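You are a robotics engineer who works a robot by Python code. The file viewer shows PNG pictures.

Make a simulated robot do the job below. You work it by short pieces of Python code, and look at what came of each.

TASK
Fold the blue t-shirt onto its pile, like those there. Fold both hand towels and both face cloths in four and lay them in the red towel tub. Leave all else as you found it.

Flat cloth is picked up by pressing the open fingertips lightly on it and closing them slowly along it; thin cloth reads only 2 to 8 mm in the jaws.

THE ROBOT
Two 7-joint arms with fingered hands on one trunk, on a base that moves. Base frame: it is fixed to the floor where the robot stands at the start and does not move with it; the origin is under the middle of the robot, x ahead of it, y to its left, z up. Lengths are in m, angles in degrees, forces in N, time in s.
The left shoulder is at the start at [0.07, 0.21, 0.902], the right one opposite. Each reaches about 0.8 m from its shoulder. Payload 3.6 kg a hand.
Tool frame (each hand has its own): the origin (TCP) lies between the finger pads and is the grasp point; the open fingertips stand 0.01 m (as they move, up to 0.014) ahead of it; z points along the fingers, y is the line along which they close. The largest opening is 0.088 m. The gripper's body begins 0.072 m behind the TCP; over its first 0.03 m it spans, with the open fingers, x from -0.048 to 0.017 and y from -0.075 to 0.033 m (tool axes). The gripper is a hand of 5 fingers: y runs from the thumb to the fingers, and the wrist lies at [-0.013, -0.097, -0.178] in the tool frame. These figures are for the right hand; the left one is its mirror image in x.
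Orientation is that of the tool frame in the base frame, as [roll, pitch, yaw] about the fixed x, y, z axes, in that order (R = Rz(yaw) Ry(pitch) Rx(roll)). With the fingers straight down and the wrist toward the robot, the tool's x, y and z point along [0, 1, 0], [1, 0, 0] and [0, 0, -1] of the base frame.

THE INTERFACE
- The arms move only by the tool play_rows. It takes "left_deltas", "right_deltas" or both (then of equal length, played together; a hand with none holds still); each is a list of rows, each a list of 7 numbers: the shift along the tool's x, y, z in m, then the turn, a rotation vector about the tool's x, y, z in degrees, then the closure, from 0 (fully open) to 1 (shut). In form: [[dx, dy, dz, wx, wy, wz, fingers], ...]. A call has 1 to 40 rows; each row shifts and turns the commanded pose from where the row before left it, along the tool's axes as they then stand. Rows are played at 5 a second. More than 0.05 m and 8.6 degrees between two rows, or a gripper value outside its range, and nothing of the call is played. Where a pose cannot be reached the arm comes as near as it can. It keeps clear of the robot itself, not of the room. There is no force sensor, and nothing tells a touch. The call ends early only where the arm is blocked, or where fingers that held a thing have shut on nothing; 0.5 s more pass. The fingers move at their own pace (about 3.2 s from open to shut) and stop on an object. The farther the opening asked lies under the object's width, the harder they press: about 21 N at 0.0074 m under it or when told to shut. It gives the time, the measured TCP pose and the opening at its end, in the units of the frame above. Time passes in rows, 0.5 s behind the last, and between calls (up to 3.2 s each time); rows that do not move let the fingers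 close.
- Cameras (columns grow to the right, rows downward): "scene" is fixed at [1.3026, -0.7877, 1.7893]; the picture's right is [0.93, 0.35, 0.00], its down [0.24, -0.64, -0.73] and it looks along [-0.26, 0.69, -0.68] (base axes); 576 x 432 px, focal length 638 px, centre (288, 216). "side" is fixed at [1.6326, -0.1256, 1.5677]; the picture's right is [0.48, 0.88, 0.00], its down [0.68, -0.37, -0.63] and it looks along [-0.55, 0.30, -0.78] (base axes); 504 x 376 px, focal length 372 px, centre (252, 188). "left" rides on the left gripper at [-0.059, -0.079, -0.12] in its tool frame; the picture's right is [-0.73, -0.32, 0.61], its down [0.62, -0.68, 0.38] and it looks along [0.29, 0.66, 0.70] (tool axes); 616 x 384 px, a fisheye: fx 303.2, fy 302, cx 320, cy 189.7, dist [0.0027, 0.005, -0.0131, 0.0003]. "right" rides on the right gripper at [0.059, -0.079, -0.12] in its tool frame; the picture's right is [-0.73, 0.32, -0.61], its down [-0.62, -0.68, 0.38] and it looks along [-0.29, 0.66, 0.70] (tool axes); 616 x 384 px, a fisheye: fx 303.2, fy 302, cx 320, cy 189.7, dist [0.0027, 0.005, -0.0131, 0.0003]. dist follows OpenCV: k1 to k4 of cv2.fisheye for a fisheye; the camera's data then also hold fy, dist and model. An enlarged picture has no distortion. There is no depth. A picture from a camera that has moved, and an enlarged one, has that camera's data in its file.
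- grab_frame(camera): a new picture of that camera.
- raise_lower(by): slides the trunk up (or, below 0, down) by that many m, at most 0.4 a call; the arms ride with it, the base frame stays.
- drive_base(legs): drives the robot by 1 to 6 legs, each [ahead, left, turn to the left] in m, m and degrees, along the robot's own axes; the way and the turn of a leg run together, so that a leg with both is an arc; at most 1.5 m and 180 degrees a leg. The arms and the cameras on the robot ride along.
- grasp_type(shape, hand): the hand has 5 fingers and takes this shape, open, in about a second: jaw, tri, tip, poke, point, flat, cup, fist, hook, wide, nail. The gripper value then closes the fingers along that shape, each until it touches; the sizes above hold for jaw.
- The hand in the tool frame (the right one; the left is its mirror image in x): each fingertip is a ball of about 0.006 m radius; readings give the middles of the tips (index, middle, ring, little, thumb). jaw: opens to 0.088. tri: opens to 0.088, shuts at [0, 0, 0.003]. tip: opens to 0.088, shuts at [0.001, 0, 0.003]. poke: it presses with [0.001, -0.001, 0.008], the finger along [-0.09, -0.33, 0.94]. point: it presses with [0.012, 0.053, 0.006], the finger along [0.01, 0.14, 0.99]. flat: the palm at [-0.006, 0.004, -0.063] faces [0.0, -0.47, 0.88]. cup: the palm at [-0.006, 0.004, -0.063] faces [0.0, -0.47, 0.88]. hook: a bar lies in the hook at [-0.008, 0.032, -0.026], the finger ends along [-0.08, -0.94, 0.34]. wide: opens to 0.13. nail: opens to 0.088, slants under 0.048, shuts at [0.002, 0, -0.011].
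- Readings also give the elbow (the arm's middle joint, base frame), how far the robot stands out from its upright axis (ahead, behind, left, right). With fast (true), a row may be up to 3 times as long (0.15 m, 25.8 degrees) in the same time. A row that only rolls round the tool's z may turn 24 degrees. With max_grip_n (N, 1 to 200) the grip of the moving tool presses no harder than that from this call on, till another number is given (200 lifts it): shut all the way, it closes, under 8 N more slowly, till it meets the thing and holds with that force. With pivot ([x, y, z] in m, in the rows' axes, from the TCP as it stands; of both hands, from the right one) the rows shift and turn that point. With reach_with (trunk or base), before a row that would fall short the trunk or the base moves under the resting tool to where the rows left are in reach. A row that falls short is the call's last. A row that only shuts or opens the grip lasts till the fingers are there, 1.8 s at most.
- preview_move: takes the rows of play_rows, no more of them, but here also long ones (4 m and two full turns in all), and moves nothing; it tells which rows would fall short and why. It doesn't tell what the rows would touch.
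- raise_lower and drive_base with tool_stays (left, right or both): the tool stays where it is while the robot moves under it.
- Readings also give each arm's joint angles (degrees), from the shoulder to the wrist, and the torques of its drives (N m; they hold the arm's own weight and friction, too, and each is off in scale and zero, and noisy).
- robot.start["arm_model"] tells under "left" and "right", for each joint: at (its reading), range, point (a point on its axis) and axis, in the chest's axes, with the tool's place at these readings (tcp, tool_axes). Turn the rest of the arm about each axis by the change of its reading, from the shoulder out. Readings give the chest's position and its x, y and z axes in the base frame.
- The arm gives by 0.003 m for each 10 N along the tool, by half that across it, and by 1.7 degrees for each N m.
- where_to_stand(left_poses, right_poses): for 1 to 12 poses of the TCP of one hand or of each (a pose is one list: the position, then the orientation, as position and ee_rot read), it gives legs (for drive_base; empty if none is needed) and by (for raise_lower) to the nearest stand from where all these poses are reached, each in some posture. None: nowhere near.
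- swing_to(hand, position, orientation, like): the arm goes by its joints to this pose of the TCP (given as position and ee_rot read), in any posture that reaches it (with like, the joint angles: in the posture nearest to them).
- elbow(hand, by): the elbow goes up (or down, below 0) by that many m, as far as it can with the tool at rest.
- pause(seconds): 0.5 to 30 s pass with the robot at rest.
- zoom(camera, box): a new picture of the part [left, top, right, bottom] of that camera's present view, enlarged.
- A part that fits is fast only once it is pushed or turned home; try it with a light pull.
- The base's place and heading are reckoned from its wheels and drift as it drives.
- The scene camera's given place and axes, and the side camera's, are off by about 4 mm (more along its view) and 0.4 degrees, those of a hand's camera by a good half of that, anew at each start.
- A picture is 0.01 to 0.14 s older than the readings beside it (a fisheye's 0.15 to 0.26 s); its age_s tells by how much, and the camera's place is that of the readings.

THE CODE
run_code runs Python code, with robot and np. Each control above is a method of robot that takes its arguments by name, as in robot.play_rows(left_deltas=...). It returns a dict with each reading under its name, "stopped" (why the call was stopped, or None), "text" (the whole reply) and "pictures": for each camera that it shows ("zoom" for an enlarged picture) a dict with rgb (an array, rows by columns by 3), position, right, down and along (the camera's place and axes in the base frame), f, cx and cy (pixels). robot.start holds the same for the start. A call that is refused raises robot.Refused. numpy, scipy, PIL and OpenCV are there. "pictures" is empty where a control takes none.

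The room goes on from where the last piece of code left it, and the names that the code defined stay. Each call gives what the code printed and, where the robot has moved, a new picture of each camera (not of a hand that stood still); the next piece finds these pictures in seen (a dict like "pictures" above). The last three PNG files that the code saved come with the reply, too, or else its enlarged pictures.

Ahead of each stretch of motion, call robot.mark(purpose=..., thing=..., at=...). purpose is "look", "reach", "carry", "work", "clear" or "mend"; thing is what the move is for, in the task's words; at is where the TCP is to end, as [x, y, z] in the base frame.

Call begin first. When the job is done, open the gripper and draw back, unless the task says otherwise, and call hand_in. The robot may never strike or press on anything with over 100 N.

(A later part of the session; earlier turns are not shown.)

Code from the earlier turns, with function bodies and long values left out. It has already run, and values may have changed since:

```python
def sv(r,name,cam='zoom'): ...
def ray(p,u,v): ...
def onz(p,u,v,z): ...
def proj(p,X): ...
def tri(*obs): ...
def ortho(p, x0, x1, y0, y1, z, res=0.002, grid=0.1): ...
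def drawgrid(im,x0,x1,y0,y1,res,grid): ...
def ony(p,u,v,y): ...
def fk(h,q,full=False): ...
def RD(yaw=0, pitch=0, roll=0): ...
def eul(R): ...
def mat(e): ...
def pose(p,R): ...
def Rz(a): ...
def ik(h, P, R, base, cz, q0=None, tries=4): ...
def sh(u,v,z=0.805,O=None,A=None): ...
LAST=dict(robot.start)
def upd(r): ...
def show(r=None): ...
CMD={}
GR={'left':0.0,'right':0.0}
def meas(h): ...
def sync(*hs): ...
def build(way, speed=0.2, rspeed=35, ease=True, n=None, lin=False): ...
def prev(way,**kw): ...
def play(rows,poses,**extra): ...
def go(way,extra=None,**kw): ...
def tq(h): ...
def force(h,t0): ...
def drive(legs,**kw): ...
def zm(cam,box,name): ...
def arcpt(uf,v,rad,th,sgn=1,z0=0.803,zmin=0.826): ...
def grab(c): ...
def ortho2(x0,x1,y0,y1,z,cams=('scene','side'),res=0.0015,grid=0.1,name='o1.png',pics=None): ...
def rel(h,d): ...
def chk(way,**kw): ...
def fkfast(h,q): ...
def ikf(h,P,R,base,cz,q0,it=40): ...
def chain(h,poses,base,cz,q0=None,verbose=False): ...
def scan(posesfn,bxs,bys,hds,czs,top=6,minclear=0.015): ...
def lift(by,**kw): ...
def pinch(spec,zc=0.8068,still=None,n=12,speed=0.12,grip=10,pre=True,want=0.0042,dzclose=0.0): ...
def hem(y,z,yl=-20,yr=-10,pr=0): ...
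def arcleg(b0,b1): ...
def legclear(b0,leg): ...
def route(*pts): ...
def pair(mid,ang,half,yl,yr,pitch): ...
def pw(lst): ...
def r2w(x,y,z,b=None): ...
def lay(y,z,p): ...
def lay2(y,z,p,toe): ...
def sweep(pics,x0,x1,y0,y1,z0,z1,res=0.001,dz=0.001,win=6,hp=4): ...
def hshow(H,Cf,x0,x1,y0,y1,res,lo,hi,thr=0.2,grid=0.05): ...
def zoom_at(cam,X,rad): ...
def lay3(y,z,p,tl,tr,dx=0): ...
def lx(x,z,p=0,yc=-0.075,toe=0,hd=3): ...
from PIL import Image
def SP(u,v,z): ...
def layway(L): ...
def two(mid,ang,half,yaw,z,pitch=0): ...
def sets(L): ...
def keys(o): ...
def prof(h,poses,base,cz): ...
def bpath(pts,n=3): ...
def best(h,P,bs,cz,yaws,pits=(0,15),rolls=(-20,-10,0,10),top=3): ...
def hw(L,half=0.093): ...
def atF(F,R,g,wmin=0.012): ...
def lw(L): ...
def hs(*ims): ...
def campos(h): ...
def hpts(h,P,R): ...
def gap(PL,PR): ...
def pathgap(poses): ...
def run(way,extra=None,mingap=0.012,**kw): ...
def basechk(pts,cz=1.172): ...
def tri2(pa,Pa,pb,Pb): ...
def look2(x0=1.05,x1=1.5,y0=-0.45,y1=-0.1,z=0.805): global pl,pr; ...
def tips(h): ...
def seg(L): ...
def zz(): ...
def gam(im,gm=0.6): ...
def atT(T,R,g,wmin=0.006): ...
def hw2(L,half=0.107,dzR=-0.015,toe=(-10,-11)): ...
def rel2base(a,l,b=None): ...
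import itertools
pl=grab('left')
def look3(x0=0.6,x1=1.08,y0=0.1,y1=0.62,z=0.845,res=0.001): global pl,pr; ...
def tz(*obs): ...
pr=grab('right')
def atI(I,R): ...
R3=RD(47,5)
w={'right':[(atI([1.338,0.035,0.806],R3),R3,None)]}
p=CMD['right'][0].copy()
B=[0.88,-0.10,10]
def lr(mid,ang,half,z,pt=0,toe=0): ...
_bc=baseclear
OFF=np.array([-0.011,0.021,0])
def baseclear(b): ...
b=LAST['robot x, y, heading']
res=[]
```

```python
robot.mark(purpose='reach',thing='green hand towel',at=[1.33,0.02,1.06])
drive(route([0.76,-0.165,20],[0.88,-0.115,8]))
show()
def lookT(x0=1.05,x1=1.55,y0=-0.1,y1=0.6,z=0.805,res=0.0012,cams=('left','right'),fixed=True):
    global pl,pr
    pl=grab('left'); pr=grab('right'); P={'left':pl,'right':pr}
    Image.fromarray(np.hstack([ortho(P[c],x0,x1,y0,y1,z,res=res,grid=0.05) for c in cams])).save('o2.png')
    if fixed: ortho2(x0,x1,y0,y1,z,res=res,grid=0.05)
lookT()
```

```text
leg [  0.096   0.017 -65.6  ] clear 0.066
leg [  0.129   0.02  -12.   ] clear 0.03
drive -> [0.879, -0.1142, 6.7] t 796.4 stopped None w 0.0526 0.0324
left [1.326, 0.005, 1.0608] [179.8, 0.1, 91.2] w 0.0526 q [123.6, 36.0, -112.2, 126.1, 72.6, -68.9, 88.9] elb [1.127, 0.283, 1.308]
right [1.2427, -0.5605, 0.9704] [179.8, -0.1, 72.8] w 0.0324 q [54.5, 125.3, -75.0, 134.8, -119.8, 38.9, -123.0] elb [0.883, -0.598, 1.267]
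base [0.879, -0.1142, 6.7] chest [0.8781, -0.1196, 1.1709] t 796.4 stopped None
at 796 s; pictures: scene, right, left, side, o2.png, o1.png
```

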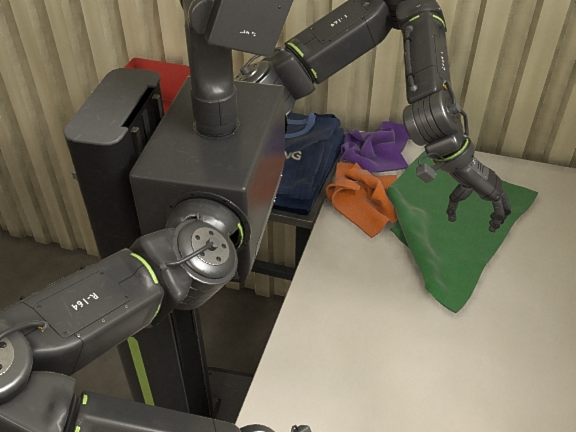

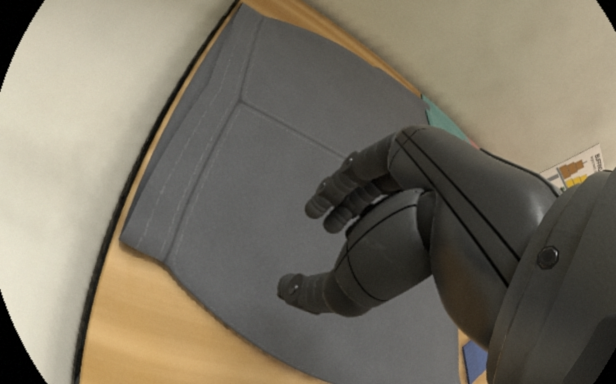

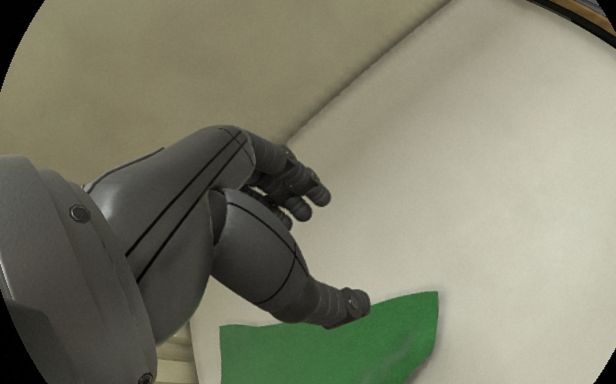

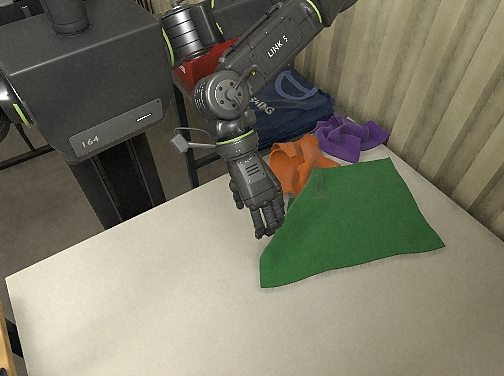

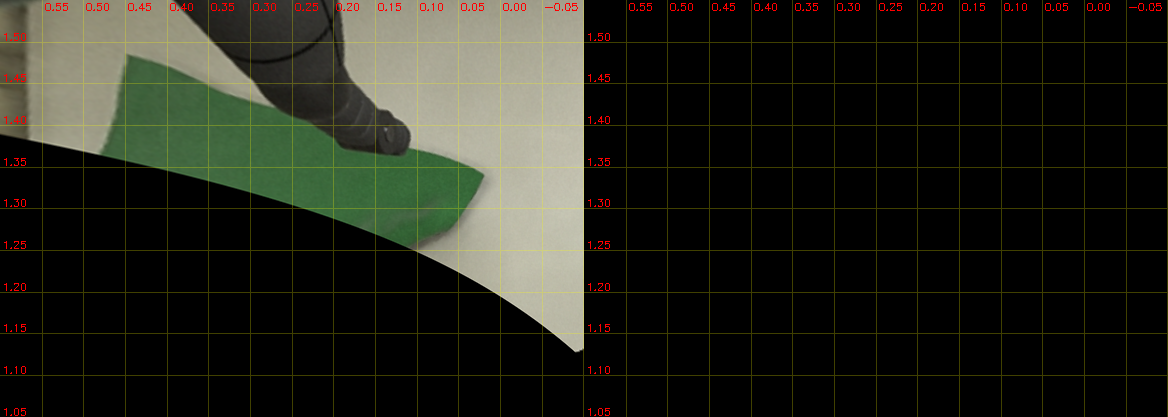

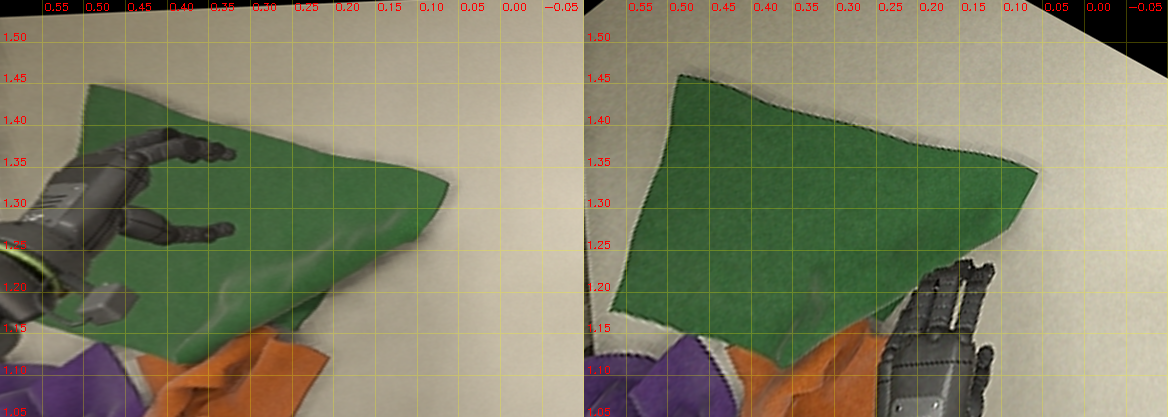

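```python
robot.mark(purpose='reach',thing='green hand towel',at=[1.455,0.425,0.81])
g=0.56
w={'left':[((1.39,0.25,1.0),RD(-3,0),0.5),((1.448,0.422,0.87),RD(-8,-3),g)],'right':[((1.30,-0.2,0.95),RD(-18,0),g),((1.338,0.05,0.87),RD(-18,-3),g)]}
b=LAST['robot x, y, heading']
print([prof(h,[(p,R_) for p,R_,_ in w[h]],b,1.172) for h in w])
run(w,speed=0.24)
def near(h,c,r=0.08,z=0.804,res=0.0003,grid=0.02):
    p=grab(h); return ortho(p,c[0]-r,c[0]+r,c[1]-r,c[1]+r,z,res=res,grid=grid)
def near2(cl,cr,**kw): Image.fromarray(np.hstack([near('left',cl,**kw),near('right',cr,**kw)])).save('o2.png')
near2((1.46,0.43),(1.34,0.05))
```

```text
[[28, 28], [6, 7]]
right hand would fall short: row 3, 4, 5, 6, 7, 8, 9, 10, 11, 12, 13, 14, 15 (row 3: joint 4 at its end (1 is at the shoulder); short by 0.02 m and 0.0 degrees; the last pose is in reach with the trunk moved by 0.1 m; with reach_with the robot looks for a place from which the rows are in reach)
left fingertips at the last pose, as now bent (base frame): [[1.48, 0.413, 0.864], [1.483, 0.428, 0.863], [1.484, 0.441, 0.868], [1.49, 0.453, 0.877], [1.417, 0.428, 0.869]]
right fingertips at the last pose, as now bent (base frame): [[1.363, 0.048, 0.864], [1.358, 0.034, 0.864], [1.355, 0.021, 0.868], [1.353, 0.008, 0.878], [1.316, 0.058, 0.867]]
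Traceback (most recent call last):
  File "code248", line 6, in <module>
    run(w,speed=0.24)
    ~~~^^^^^^^^^^^^^^
  File "code200", line 13, in run
    if not ok: raise RuntimeError('not in reach')
               ^^^^^^^^^^^^^^^^^^^^^^^^^^^^^^^^^^
RuntimeError: not in reach
at 796 s; pictures: scene, side
```

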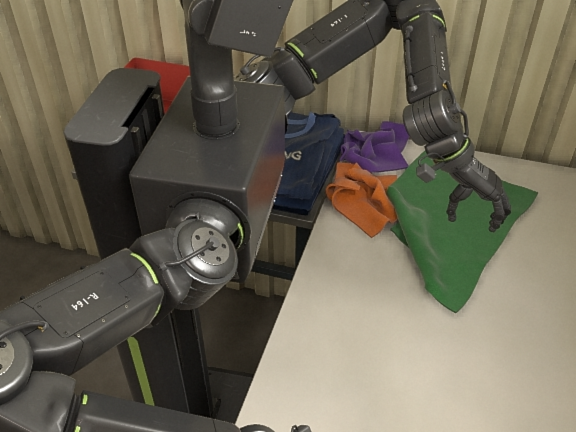

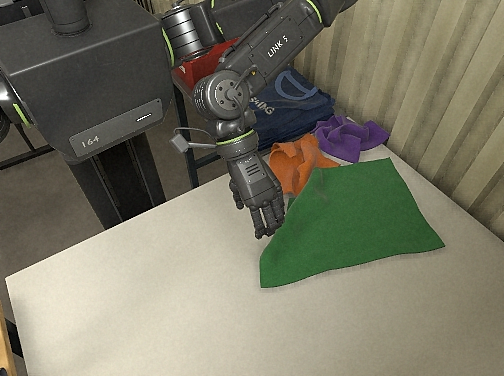

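```python
def near(h,c,r=0.08,z=0.804,res=0.0003,grid=0.02):
    p=grab(h); return ortho(p,c[0]-r,c[0]+r,c[1]-r,c[1]+r,z,res=res,grid=grid)
def near2(cl,cr,**kw): Image.fromarray(np.hstack([near('left',cl,**kw),near('right',cr,**kw)])).save('o2.png')
w={'left':[((1.36,0.10,1.04),RD(0,0),0.45),((1.41,0.27,0.98),RD(-3,0),0.5),((1.448,0.422,0.87),RD(-8,-3),g)],
   'right':[((1.335,-0.43,0.96),RD(-14,0),0.6),((1.37,-0.2,0.93),RD(-14,0),g),((1.338,0.05,0.87),RD(-16,-3),g)]}
print([prof(h,[(p,R_) for p,R_,_ in w[h]],b,1.172) for h in w])
run(w,speed=0.24)
near2((1.46,0.43),(1.34,0.05))
```

```text
[[20, 32, 28], [10, 11, 8]]
t 801.2 err mm {'left': [1.4, 0.6, -0.8], 'right': [1.6, 0.1, -1.6]} w 0.0398 0.0359
at 801 s; pictures: scene, right, left, side, o2.png
```

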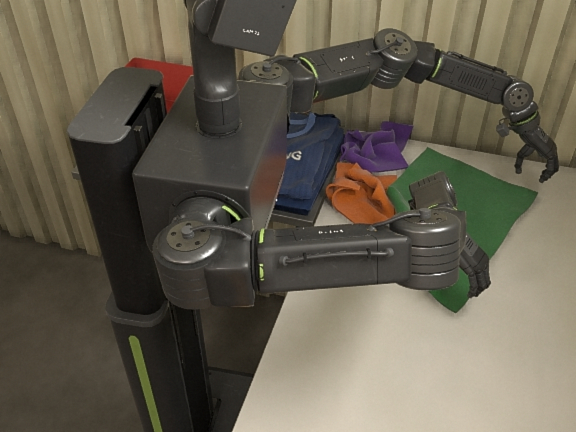

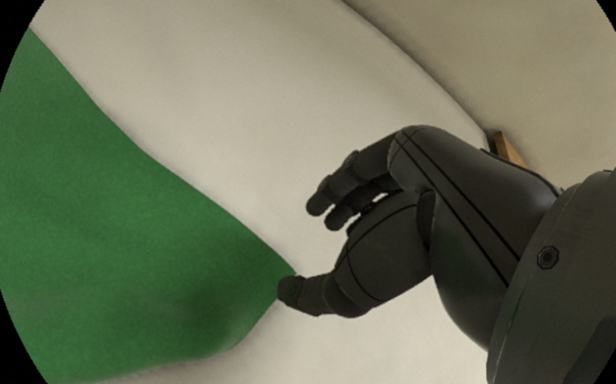

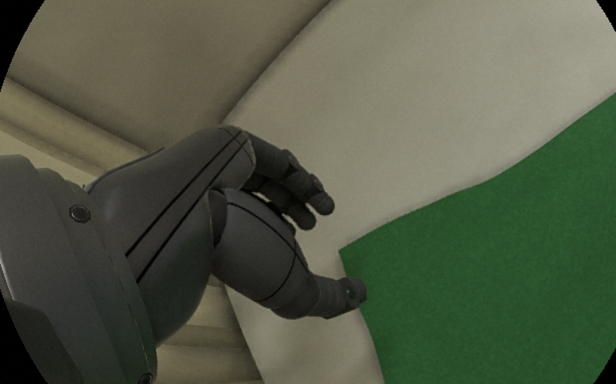

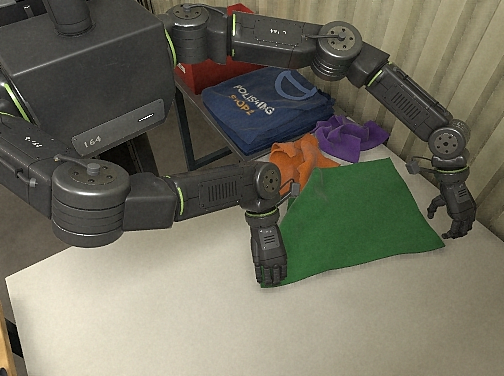

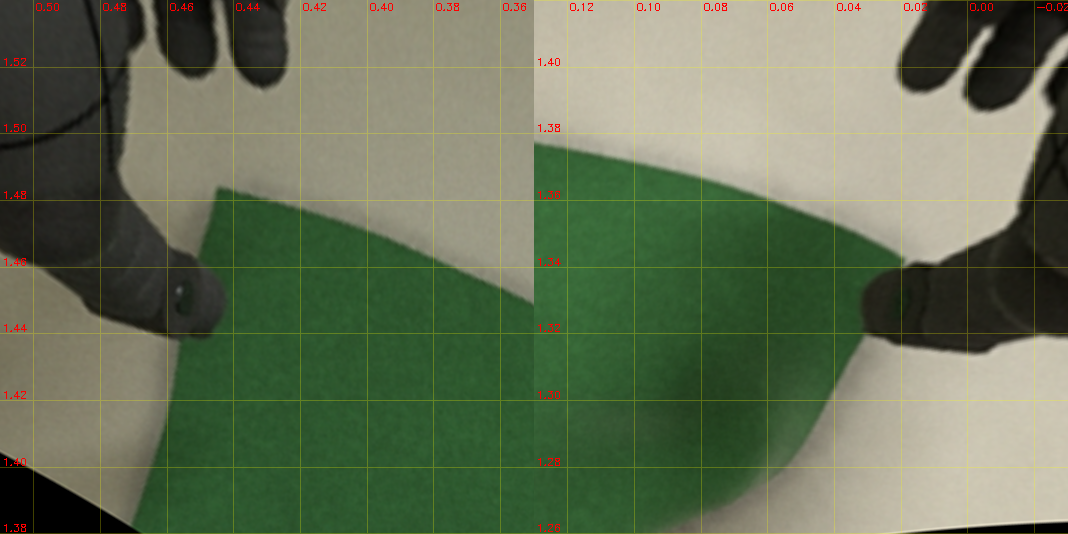

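```python
pinch({'left':((1.4655,0.4225),RD(-14,-3)),'right':((1.340,0.0476),RD(-18,-3))},zc=0.8062,still={'left':-1,'right':-1},n=9,grip=12,pre=False)
zz()
```

```text
t 802.7 err mm {'left': [-2.1, 0.0, 6.5], 'right': [1.1, 0.4, 4.5]} w 0.0398 0.0359
t 803.9 err mm {'left': [-3.2, -1.1, 10.1], 'right': [1.3, -0.1, 5.5]} w 0.0398 0.0367
press {'left': array([ 0.5, -0.4, -1.2]), 'right': array([0.3, 0. , 2.2])}
t 804.7 err mm {'left': [-3.8, -1.7, 9.8], 'right': [1.1, 0.6, 5.1]} w 0.0398 0.039
press {'left': np.float64(0.8121), 'right': 0.8062} {'left': array([-0.3, -0.4, -1.1]), 'right': array([0.4, 0.1, 1.2])}
t 806.2 err mm {'left': [-4.2, -2.2, 10.4], 'right': [1.2, 0.4, 5.1]} w 0.0398 0.039
press {'left': np.float64(0.8177), 'right': 0.8062} {'left': array([-0.2, -0.3, -1. ]), 'right': array([0.4, 0.3, 0.7])}
t 806.9 err mm {'left': [-5.0, -1.9, 10.2], 'right': [1.1, 0.4, 5.1]} w 0.0398 0.0386
press {'left': np.float64(0.8239), 'right': 0.8062} {'left': array([-0.2,  0.1, -1.4]), 'right': array([0.2, 0.3, 1.1])}
t 809.3 err mm {'left': [-5.4, -2.5, 10.4], 'right': [1.1, 0.6, 4.2]} w 0.0 0.0109
closed {'left': array([-0.7,  0. , -0.5]), 'right': array([ 0.7, -0.3,  1.3])}
left [1.4452, 0.4237, 0.8343] [[-0.0057, 0.0034, 0.004], [0.0093, 0.0017, 0.0021], [0.0233, 0.0033, 0.0006], [0.0365, 0.0045, -0.0111], [0.0, -0.0039, 0.0026]]
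right [1.3265, 0.0529, 0.8104] [[0.0049, 0.0117, 0.0028], [-0.0089, 0.011, 0.0019], [-0.0231, 0.0059, -0.0003], [-0.0361, 0.0077, -0.0096], [0.0024, -0.0038, 0.0001]]
at 809 s; pictures: scene, right, left, side, z2.png
```

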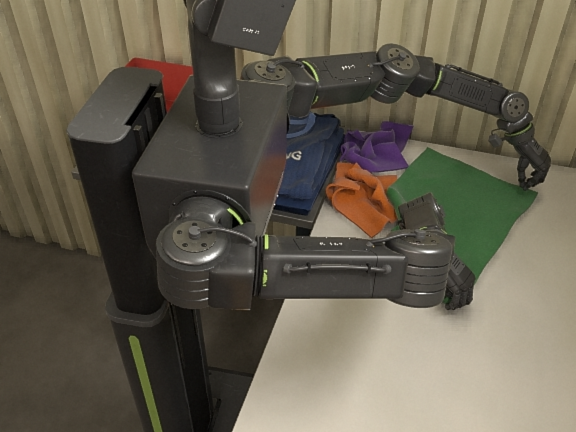

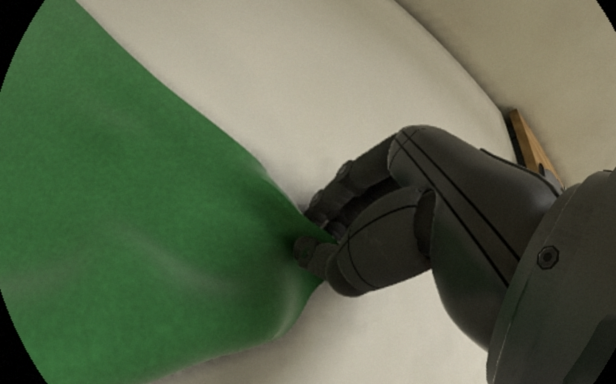

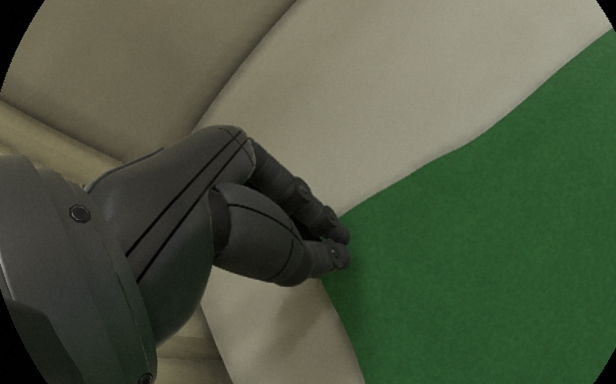

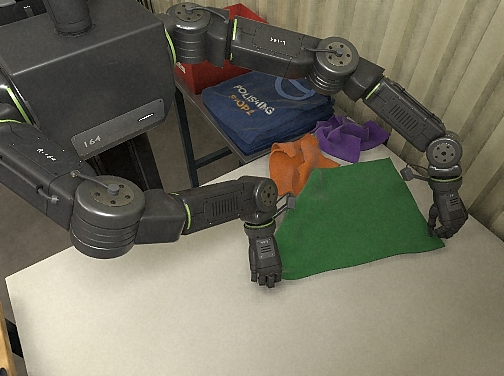

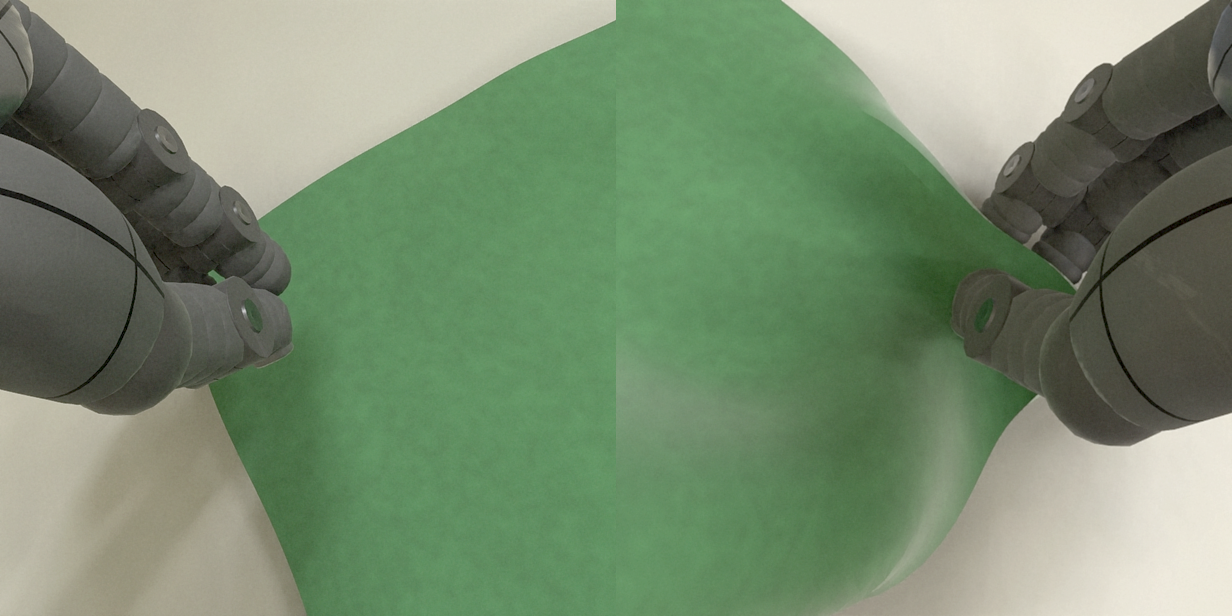

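```python
show(); print(CMD['left'][0],CMD['right'][0])
sync()
for z in (0.812,0.805):
    print(prof('left',[((1.4655,0.4225,z),RD(-14,-3)),((1.4655,0.4225,z),RD(-5,-3))],b,LAST['chest position'][2]))
rows,poses=build({'left':[((1.4655,0.4225,0.83),RD(-14,-3),0.56),((1.4655,0.4225,0.805),None,None)]})
print(robot.preview_move(left_deltas=rows['left'])['text'])
print([ (j['range']) for j in robot.start['arm_model']['left']['joints']] if 'joints' in robot.start['arm_model']['left'] else robot.start['arm_model']['left'])
zr=zm('right',[230,170,370,310],'z1.png'); Image.fromarray(gam(zr['rgb'],0.6)).save('z1.png')
zm('side',[245,250,305,295],'z3.png');
```

```text
left [1.4452, 0.4237, 0.8343] [-177.2, 0.1, 77.0] w 0.0 q [77.1, 49.3, -102.8, 38.4, 129.1, -42.5, -47.4] elb [1.109, 0.337, 1.116]
right [1.3265, 0.0529, 0.8104] [-177.1, 0.1, 72.1] w 0.0109 q [84.0, -12.3, -117.7, 78.6, -121.2, 81.5, -53.2] elb [1.25, -0.195, 1.127]
base [0.879, -0.1142, 6.7] chest [0.8803, -0.1157, 1.1714] t 809.3 stopped None
[1.4506 0.4262 0.8239] [1.3254 0.0523 0.8062]
[-2, 7]
[-4, 3]
left hand would fall short: row 9, 10 (row 9: the arm is stretched; short by 0.01 m and 0.0 degrees; the last pose is in reach with the trunk moved by -0.05 m; with reach_with the robot looks for a place from which the rows are in reach)
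left fingertips at the last pose, as now bent (base frame): [[1.467, 0.416, 0.801], [1.47, 0.432, 0.802], [1.475, 0.444, 0.804], [1.479, 0.456, 0.816], [1.462, 0.423, 0.803]]
{'at': [145.17, 51.14, -122.18, 111.14, 94.42, -69.41, 56.08], 'range': [[-66.0, 170.0], [-23.0, 147.0], [-147.0, 147.0], [2.0, 144.0], [-164.0, 164.0], [-81.0, 81.0], [-172.0, 172.0]], 'point': [[0.0678, 0.1415, 0.0004], [0.0678, 0.2094, 0.0005], [0.1006, 0.2811, 0.0481], [0.201, 0.4327, 0.166], [0.2779, 0.3759, 0.1858], [0.4025, 0.2222, 0.1929], [0.4358, 0.2223, 0.1492]], 'axis': [[0.0, -1.0, -0.0009], [-0.8223, -0.0005, 0.569], [-0.357, -0.7782, -0.5167], [0.4599, 0.335, -0.8223], [-0.6295, 0.7761, -0.0359], [-0.6598, -0.5585, -0.5028], [-0.6054, -0.0012, 0.7959]], 'slides': [False, False, False, False, False, False, False], 'tcp': [0.5002, 0.2098, 0.0156], 'tool_axes': [[-0.0011, 1.0, 0.0007], [1.0, 0.0011, 0.0045], [0.0045, 0.0007, -1.0]]}
at 809 s; pictures: scene, side, z1.png, z3.png
```

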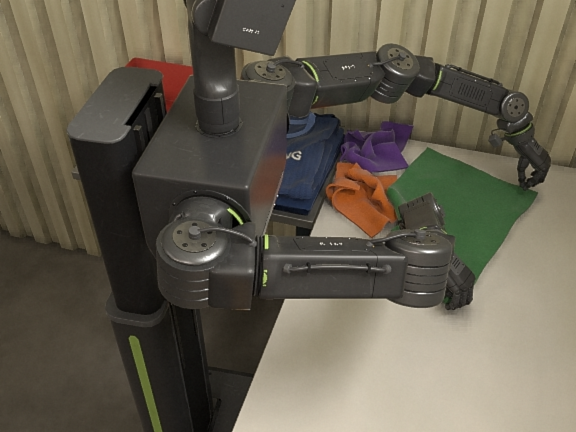

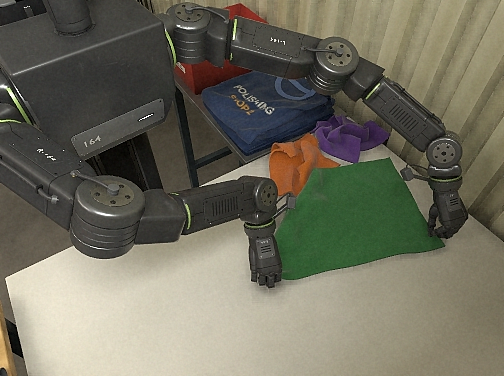

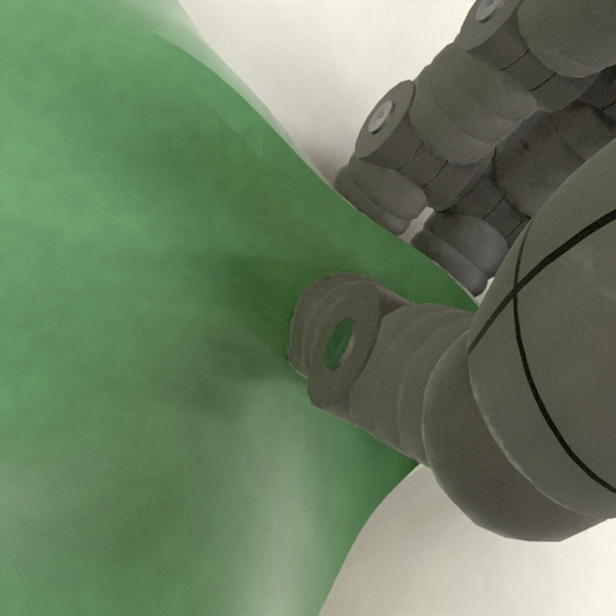

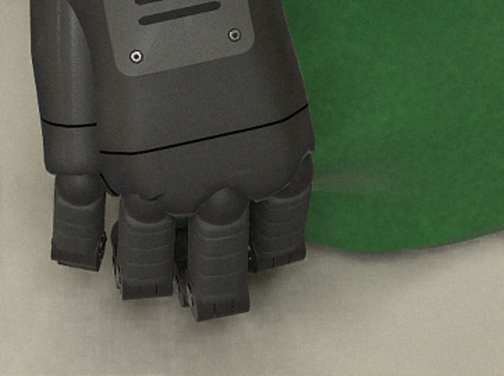

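```python
for yw in (0,8,15,25):
    for pt in (-3,0,3):
        R=RD(yw,pt); u=R[:2,1]/np.linalg.norm(R[:2,1]); c=np.array([1.479,0.423])+0.012*u-0.0253*u
        rows,poses=build({'left':[(np.r_[c,0.83],R,0.56),(np.r_[c,0.803],None,None)]})
        print(yw,pt,np.round(c,3),prof('left',[(np.r_[c,0.805],R)],b,1.172),robot.preview_move(left_deltas=rows['left'])['text'][:30])
```

```text
0 -3 [1.466 0.423] [10] every row is in reach
left fin
0 0 [1.466 0.423] [16] every row is in reach
left fin
0 3 [1.466 0.423] [20] every row is in reach
left fin
8 -3 [1.466 0.421] [18] every row is in reach
left fin
8 0 [1.466 0.421] [23] every row is in reach
left fin
8 3 [1.466 0.421] [27] every row is in reach
left fin
15 -3 [1.466 0.42 ] [23] every row is in reach
left fin
15 0 [1.466 0.42 ] [27] every row is in reach
left fin
15 3 [1.466 0.42 ] [31] every row is in reach
left fin
25 -3 [1.467 0.417] [27] every row is in reach
left fin
25 0 [1.467 0.417] [31] every row is in reach
left fin
25 3 [1.467 0.417] [34] every row is in reach
left fin
at 809 s; pictures: scene, side
```

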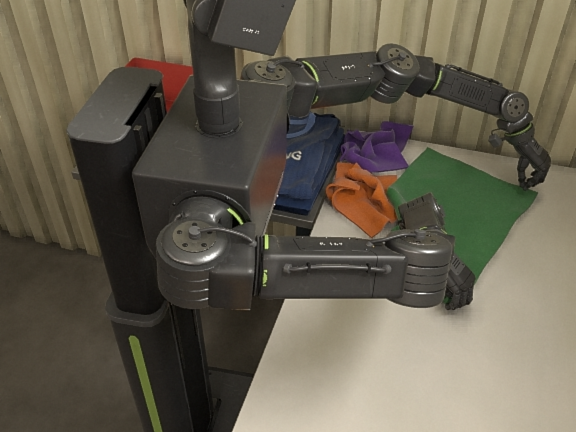

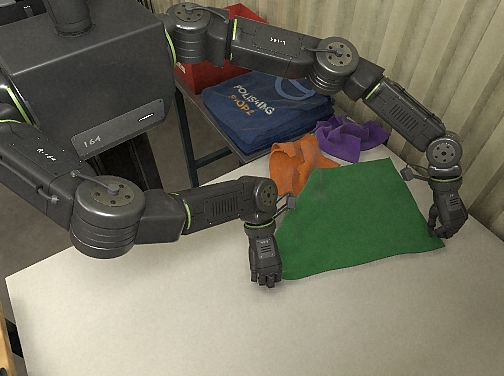

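```python
def pinch2(spec,zc,still=None,n=9,grip=12,g=None,via=None,speed=0.12):
    zc={h:(zc[h] if isinstance(zc,dict) else zc) for h in spec}
    w={h:(via[h] if via else [])+[(np.r_[xy,zc[h]+0.014],R,g)] for h,(xy,R) in spec.items()}
    full={h:w[h]+[(np.r_[spec[h][0],zc[h]-0.002],None,None)] for h in spec}
    if not chk(full)[0]: raise RuntimeError('reach')
    go(w,speed=speed)
    T0={h:tq(h) for h in spec}
    go({h:[(np.r_[xy,zc[h]],None,None)] for h,(xy,R) in spec.items()},n=3,ease=False)
    print('press',{h:force(h,T0[h]) for h in spec})
    way={}
    for h,(xy,R) in spec.items():
        s=(still or {}).get(h,0); w_=0.088*(1-GR[h]); d=R[:,1]*s*max(w_-0.010,0)/2; d[2]=0
        way[h]=[(np.r_[xy,zc[h]]+d,None,1.0)]
    go(way,n=n,ease=False,extra={'max_grip_n':grip})
    print('closed',{h:force(h,T0[h]) for h in spec})
    for h in spec: print(h,LAST[h+'_position'],LAST[h+'_fingertips'])
robot.mark(purpose='mend',thing='green hand towel',at=[1.467,0.421,0.81])
R=RD(3,-2)
pinch2({'left':((1.4675,0.4205),R)},0.806,still={'left':-1},g=0.56,via={'left':[((1.462,0.421,0.84),R,0.6)]})
zz()
```

```text
t 812.0 err mm {'left': [0.2, -0.4, 0.5]} w 0.0386 0.0105
t 812.9 err mm {'left': [0.4, -0.4, 4.6]} w 0.0398 0.0105
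press {'left': array([0.6, 1.6, 7.3])}
t 815.2 err mm {'left': [1.7, -0.4, 3.7]} w 0.0117 0.0105
closed {'left': array([4. , 0.3, 6.5])}
left [1.4549, 0.4193, 0.8097] [[-0.0051, 0.0104, 0.0028], [0.0089, 0.0099, 0.0031], [0.0228, 0.0085, 0.001], [0.0357, 0.0087, -0.0101], [-0.0013, -0.0036, -0.0012]]
at 815 s; pictures: scene, left, side, z2.png
```

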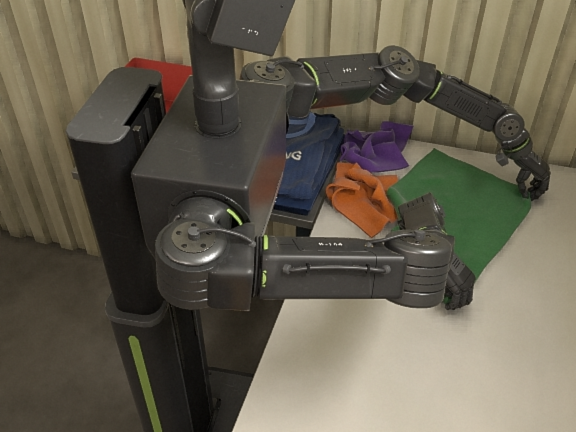

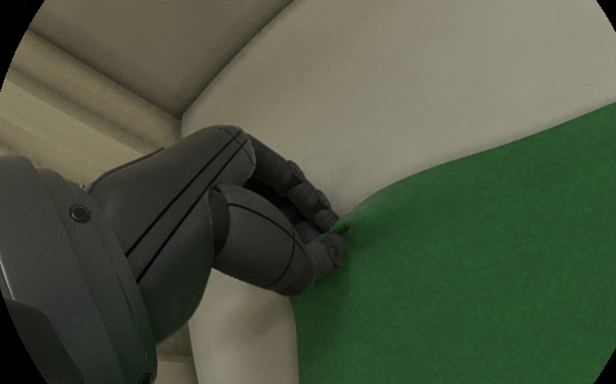

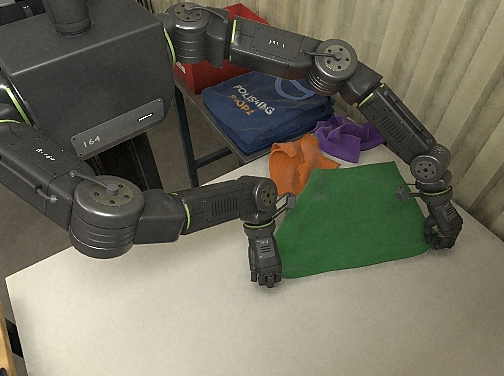

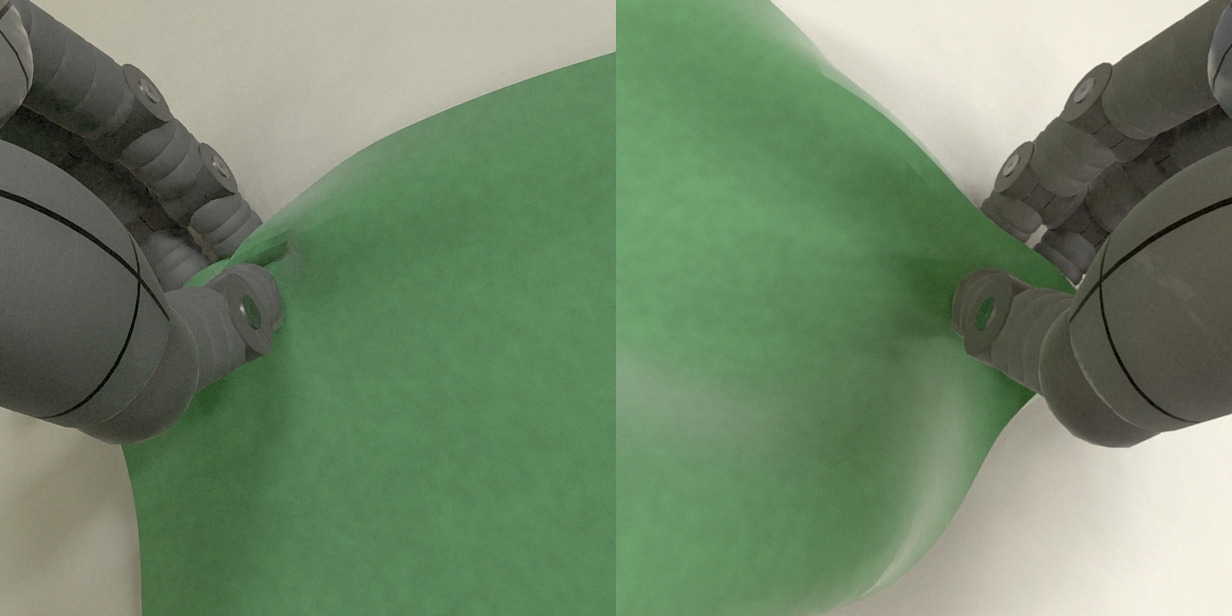

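```python
robot.mark(purpose='work',thing='green hand towel',at=[1.385,0.21,0.88])
sync()
pL=CMD['left'][0].copy(); pR=CMD['right'][0].copy(); print(np.linalg.norm(pL-pR))
w={'left':[(pL+[-0.003,-0.004,0.03],None,None),(pL+[-0.015,-0.03,0.075],RD(3,0),None)],'right':[(pR+[0.002,-0.002,0.03],RD(-16,-2),None),(pR+[0.012,-0.03,0.075],RD(-10,0),None)]}
run(w,speed=0.1)
zz()
for h in ('left','right'): print(LAST[h+'_width'],LAST[h+'_fingertips'])
```

```text
0.38872079954640965
t 817.7 err mm {'left': [-1.0, -0.2, -4.2], 'right': [0.3, 0.5, -0.6]} w 0.0055 0.0101
0.0055 [[-0.0054, 0.0101, 0.0046], [0.0088, 0.0065, 0.0018], [0.0228, 0.0035, 0.001], [0.0359, 0.0057, -0.0097], [-0.0029, -0.0041, 0.001]]
0.0101 [[0.0049, 0.0117, 0.0028], [-0.0089, 0.011, 0.0019], [-0.0231, 0.0059, -0.0003], [-0.0363, 0.0073, -0.01], [0.0023, -0.0034, 0.0004]]
at 818 s; pictures: scene, right, left, side, z2.png
```

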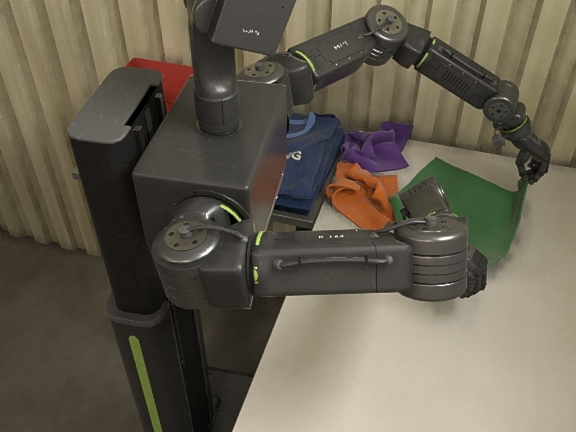

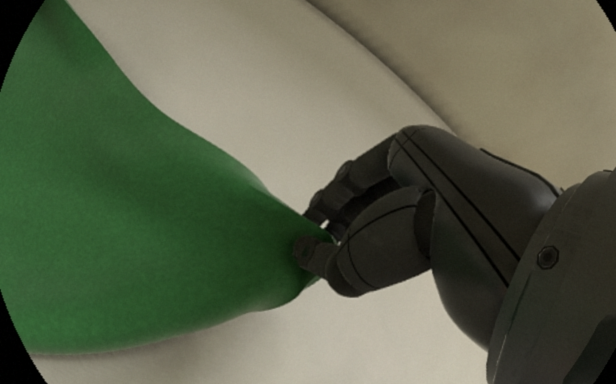

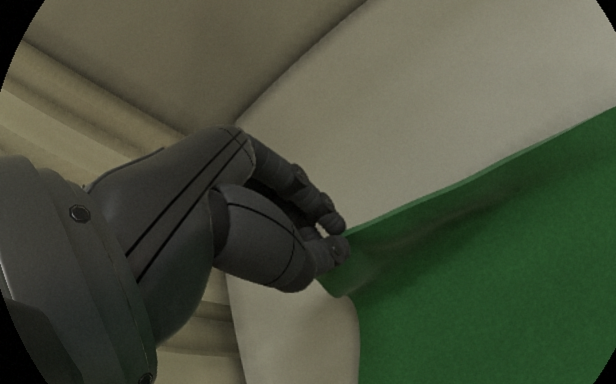

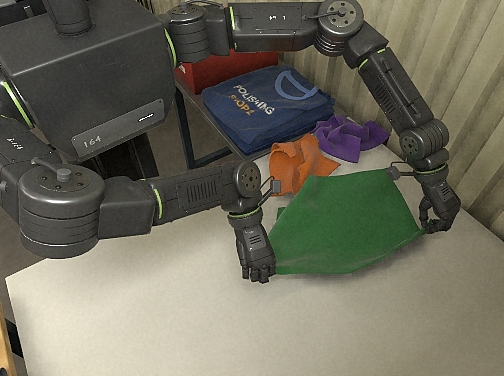

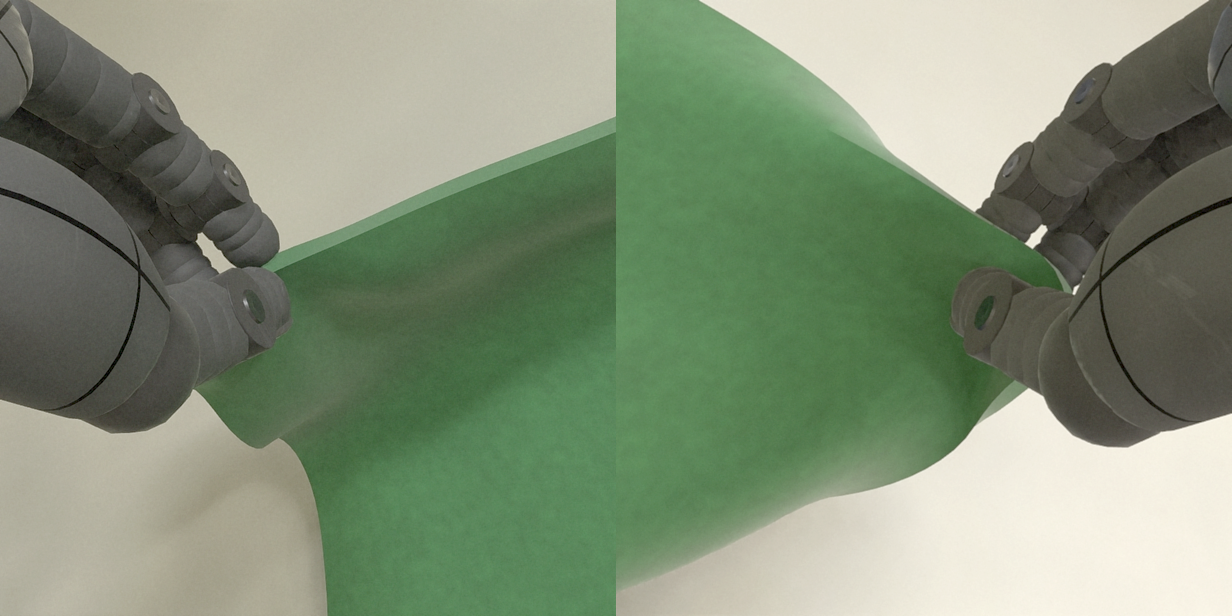

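```python
robot.mark(purpose='mend',thing='green hand towel',at=[1.45,0.385,0.81])
sync()
pL=CMD['left'][0].copy(); pR=CMD['right'][0].copy(); print(pL,pR)
R=RD(0,0)
w={'left':[((1.468,0.385,0.845),R,None),((1.478,0.383,0.822),R,None),((1.455,0.383,0.835),R,0.45)],'right':[(pR+[0.005,0,-0.03],None,None),(pR+[0.008,0,-0.045],None,None),(None,None,None)]}
run(w,speed=0.1)
near2((1.46,0.40),(1.34,0.03))
zz()
```

```text
[1.4389 0.3891 0.8805] [1.3388 0.0229 0.8854]
t 821.6 err mm {'left': [0.3, -0.1, -0.2], 'right': [0.2, -0.5, 0.0]} w 0.0476 0.0101
at 822 s; pictures: scene, right, left, side, o2.png, z2.png
```

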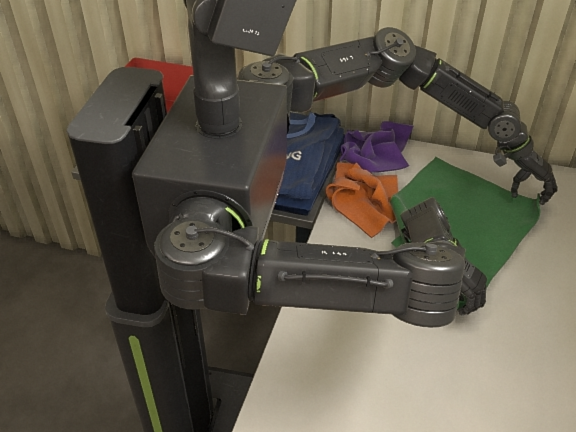

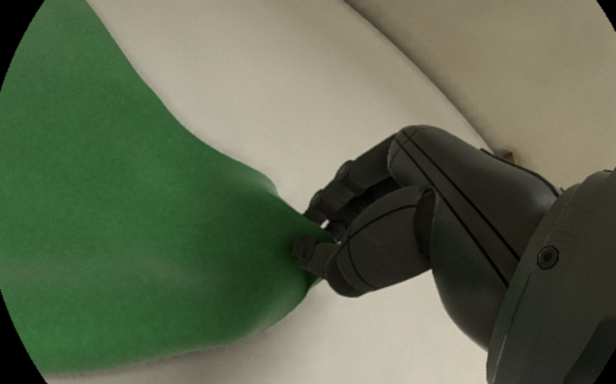

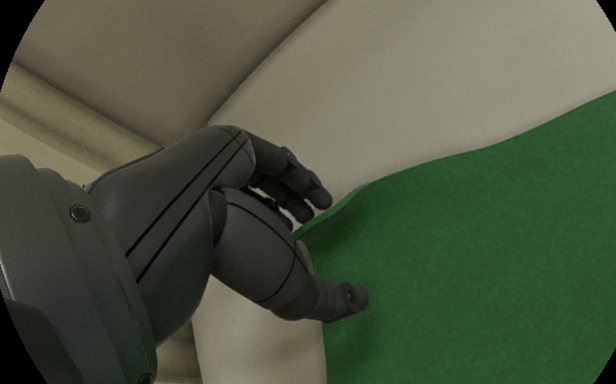

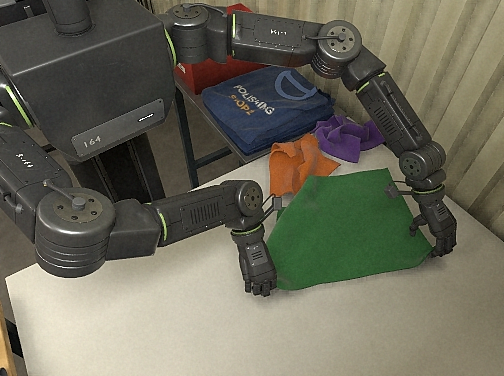

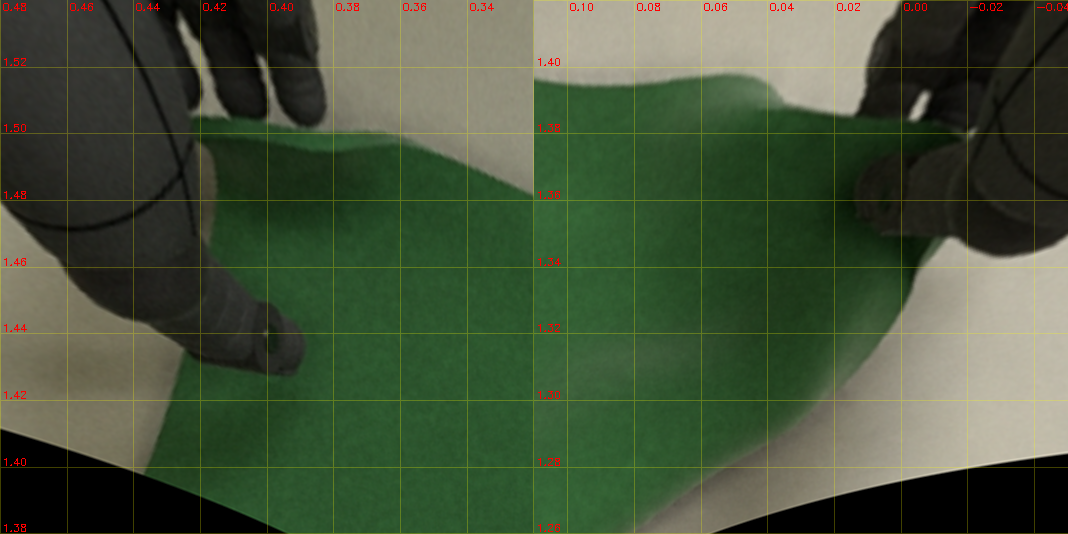

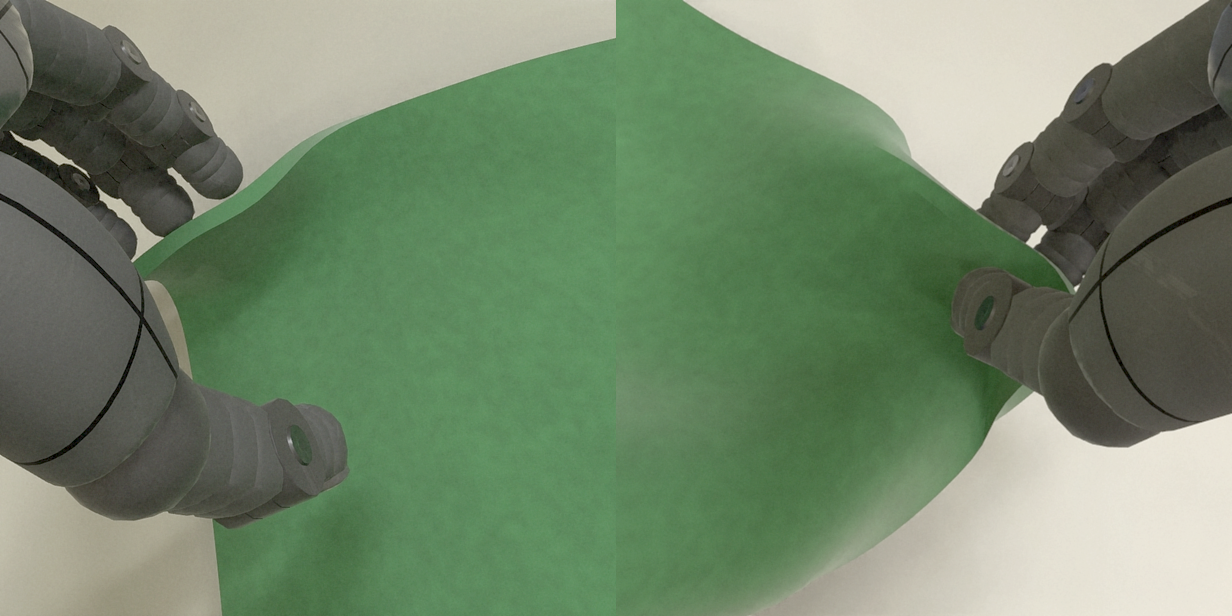

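```python
R=RD(0,1); g=0.66
c=np.array([1.490,0.385])-np.array([0.021,0])
pinch2({'left':(c,R)},0.808,still={'left':-1},g=g,n=7,via={'left':[((1.466,0.384,0.831),R,0.55)]})
zz()
```

```text
t 823.3 err mm {'left': [0.7, 0.2, -0.0]} w 0.0304 0.0101
t 824.3 err mm {'left': [-0.2, -0.2, 4.0]} w 0.0308 0.0101
press {'left': array([0.6, 0.3, 4.8])}
t 826.2 err mm {'left': [1.4, 0.2, 2.2]} w 0.0121 0.0101
closed {'left': array([ 3.1, -0.3,  1.1])}
left [1.4604, 0.3852, 0.8102] [[-0.0053, 0.0121, 0.0029], [0.009, 0.0112, 0.0032], [0.0229, 0.0088, 0.0007], [0.0349, 0.0102, -0.01], [0.0, -0.0038, 0.0003]]
at 826 s; pictures: scene, left, side, z2.png
```

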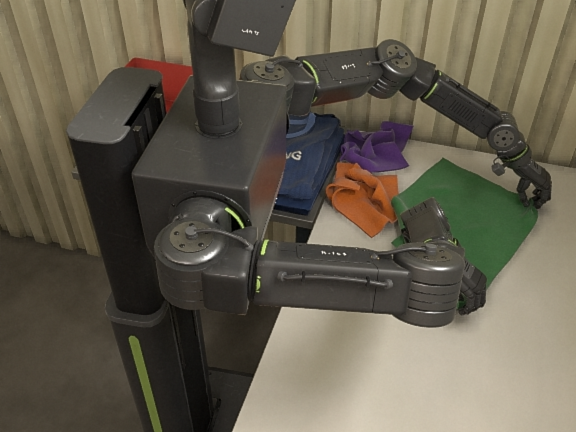

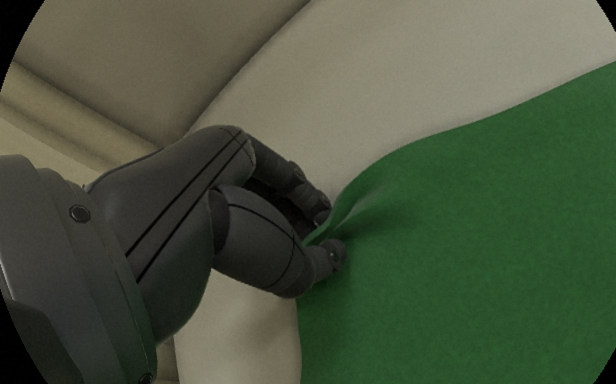

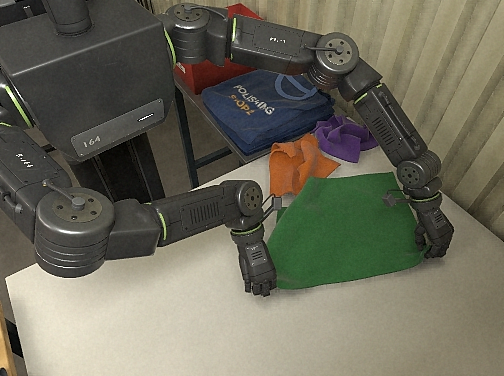

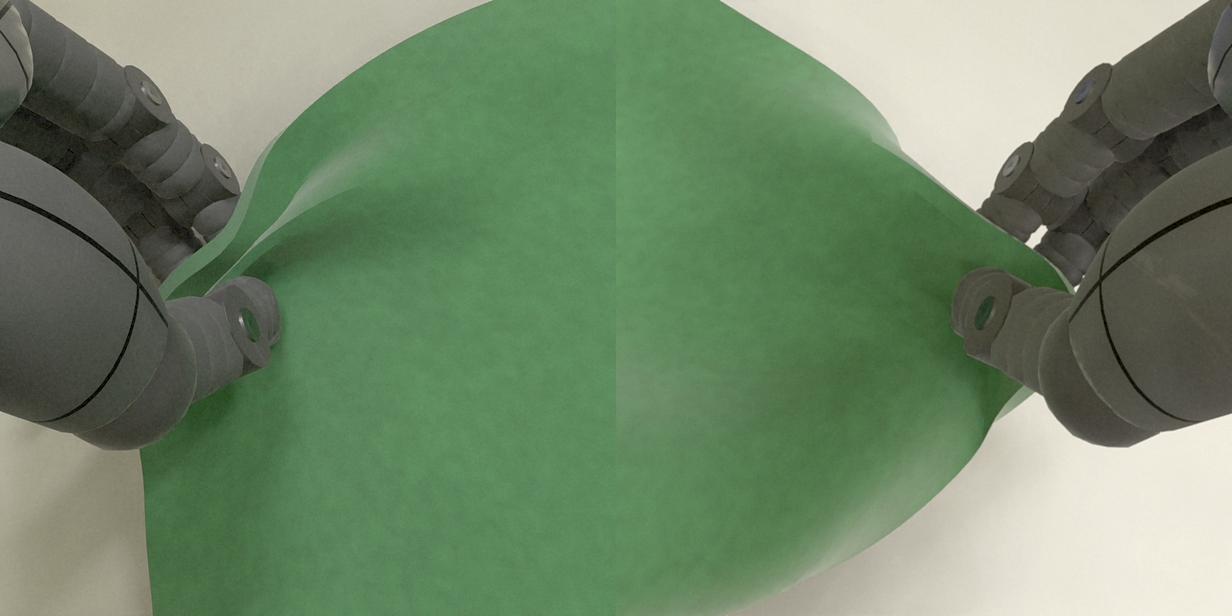

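```python
robot.mark(purpose='work',thing='green hand towel',at=[1.48,-0.03,1.125])
def tw(L,half,toe=(8,0),dz=(0,0)):
    w={'left':[],'right':[]}
    for mid,ang,z,pt in L:
        T=two(mid,ang,half,0,z)
        w['left'].append((T['left'][0]+[0,0,dz[0]],RD(ang+toe[0],pt),None)); w['right'].append((T['right'][0]+[0,0,dz[1]],RD(ang+toe[1],pt),None))
    return w
def pf(w,cz=None): 
    b=LAST['robot x, y, heading']; cz=cz or LAST['chest position'][2]
    print({h:prof(h,[(p if p is not None else CMD[h][0],R_ if R_ is not None else CMD[h][1]) for p,R_,_ in w[h]],b,cz) for h in w})
print(CMD['left'][0],CMD['right'][0])
w=tw([((1.405,0.195),-15,0.87,2)],0.193,toe=(14,5))
w2=tw([((1.405,0.15),-9,0.97,5),((1.43,0.06),0,1.08,10),((1.48,-0.03),7,1.125,14)],0.194)
for h in w: w[h]+=w2[h]
pf(w)
run(w,speed=0.14)
zz()
```

```text
[1.459 0.385 0.808] [1.3468 0.0229 0.8404]
{'left': [46, 39, 23, 19], 'right': [12, 15, 18, 23]}
t 831.2 err mm {'left': [0.0, -0.2, 0.2], 'right': [0.4, 1.2, 1.0]} w 0.0082 0.0097
at 832 s; pictures: scene, right, left, side, z2.png
```

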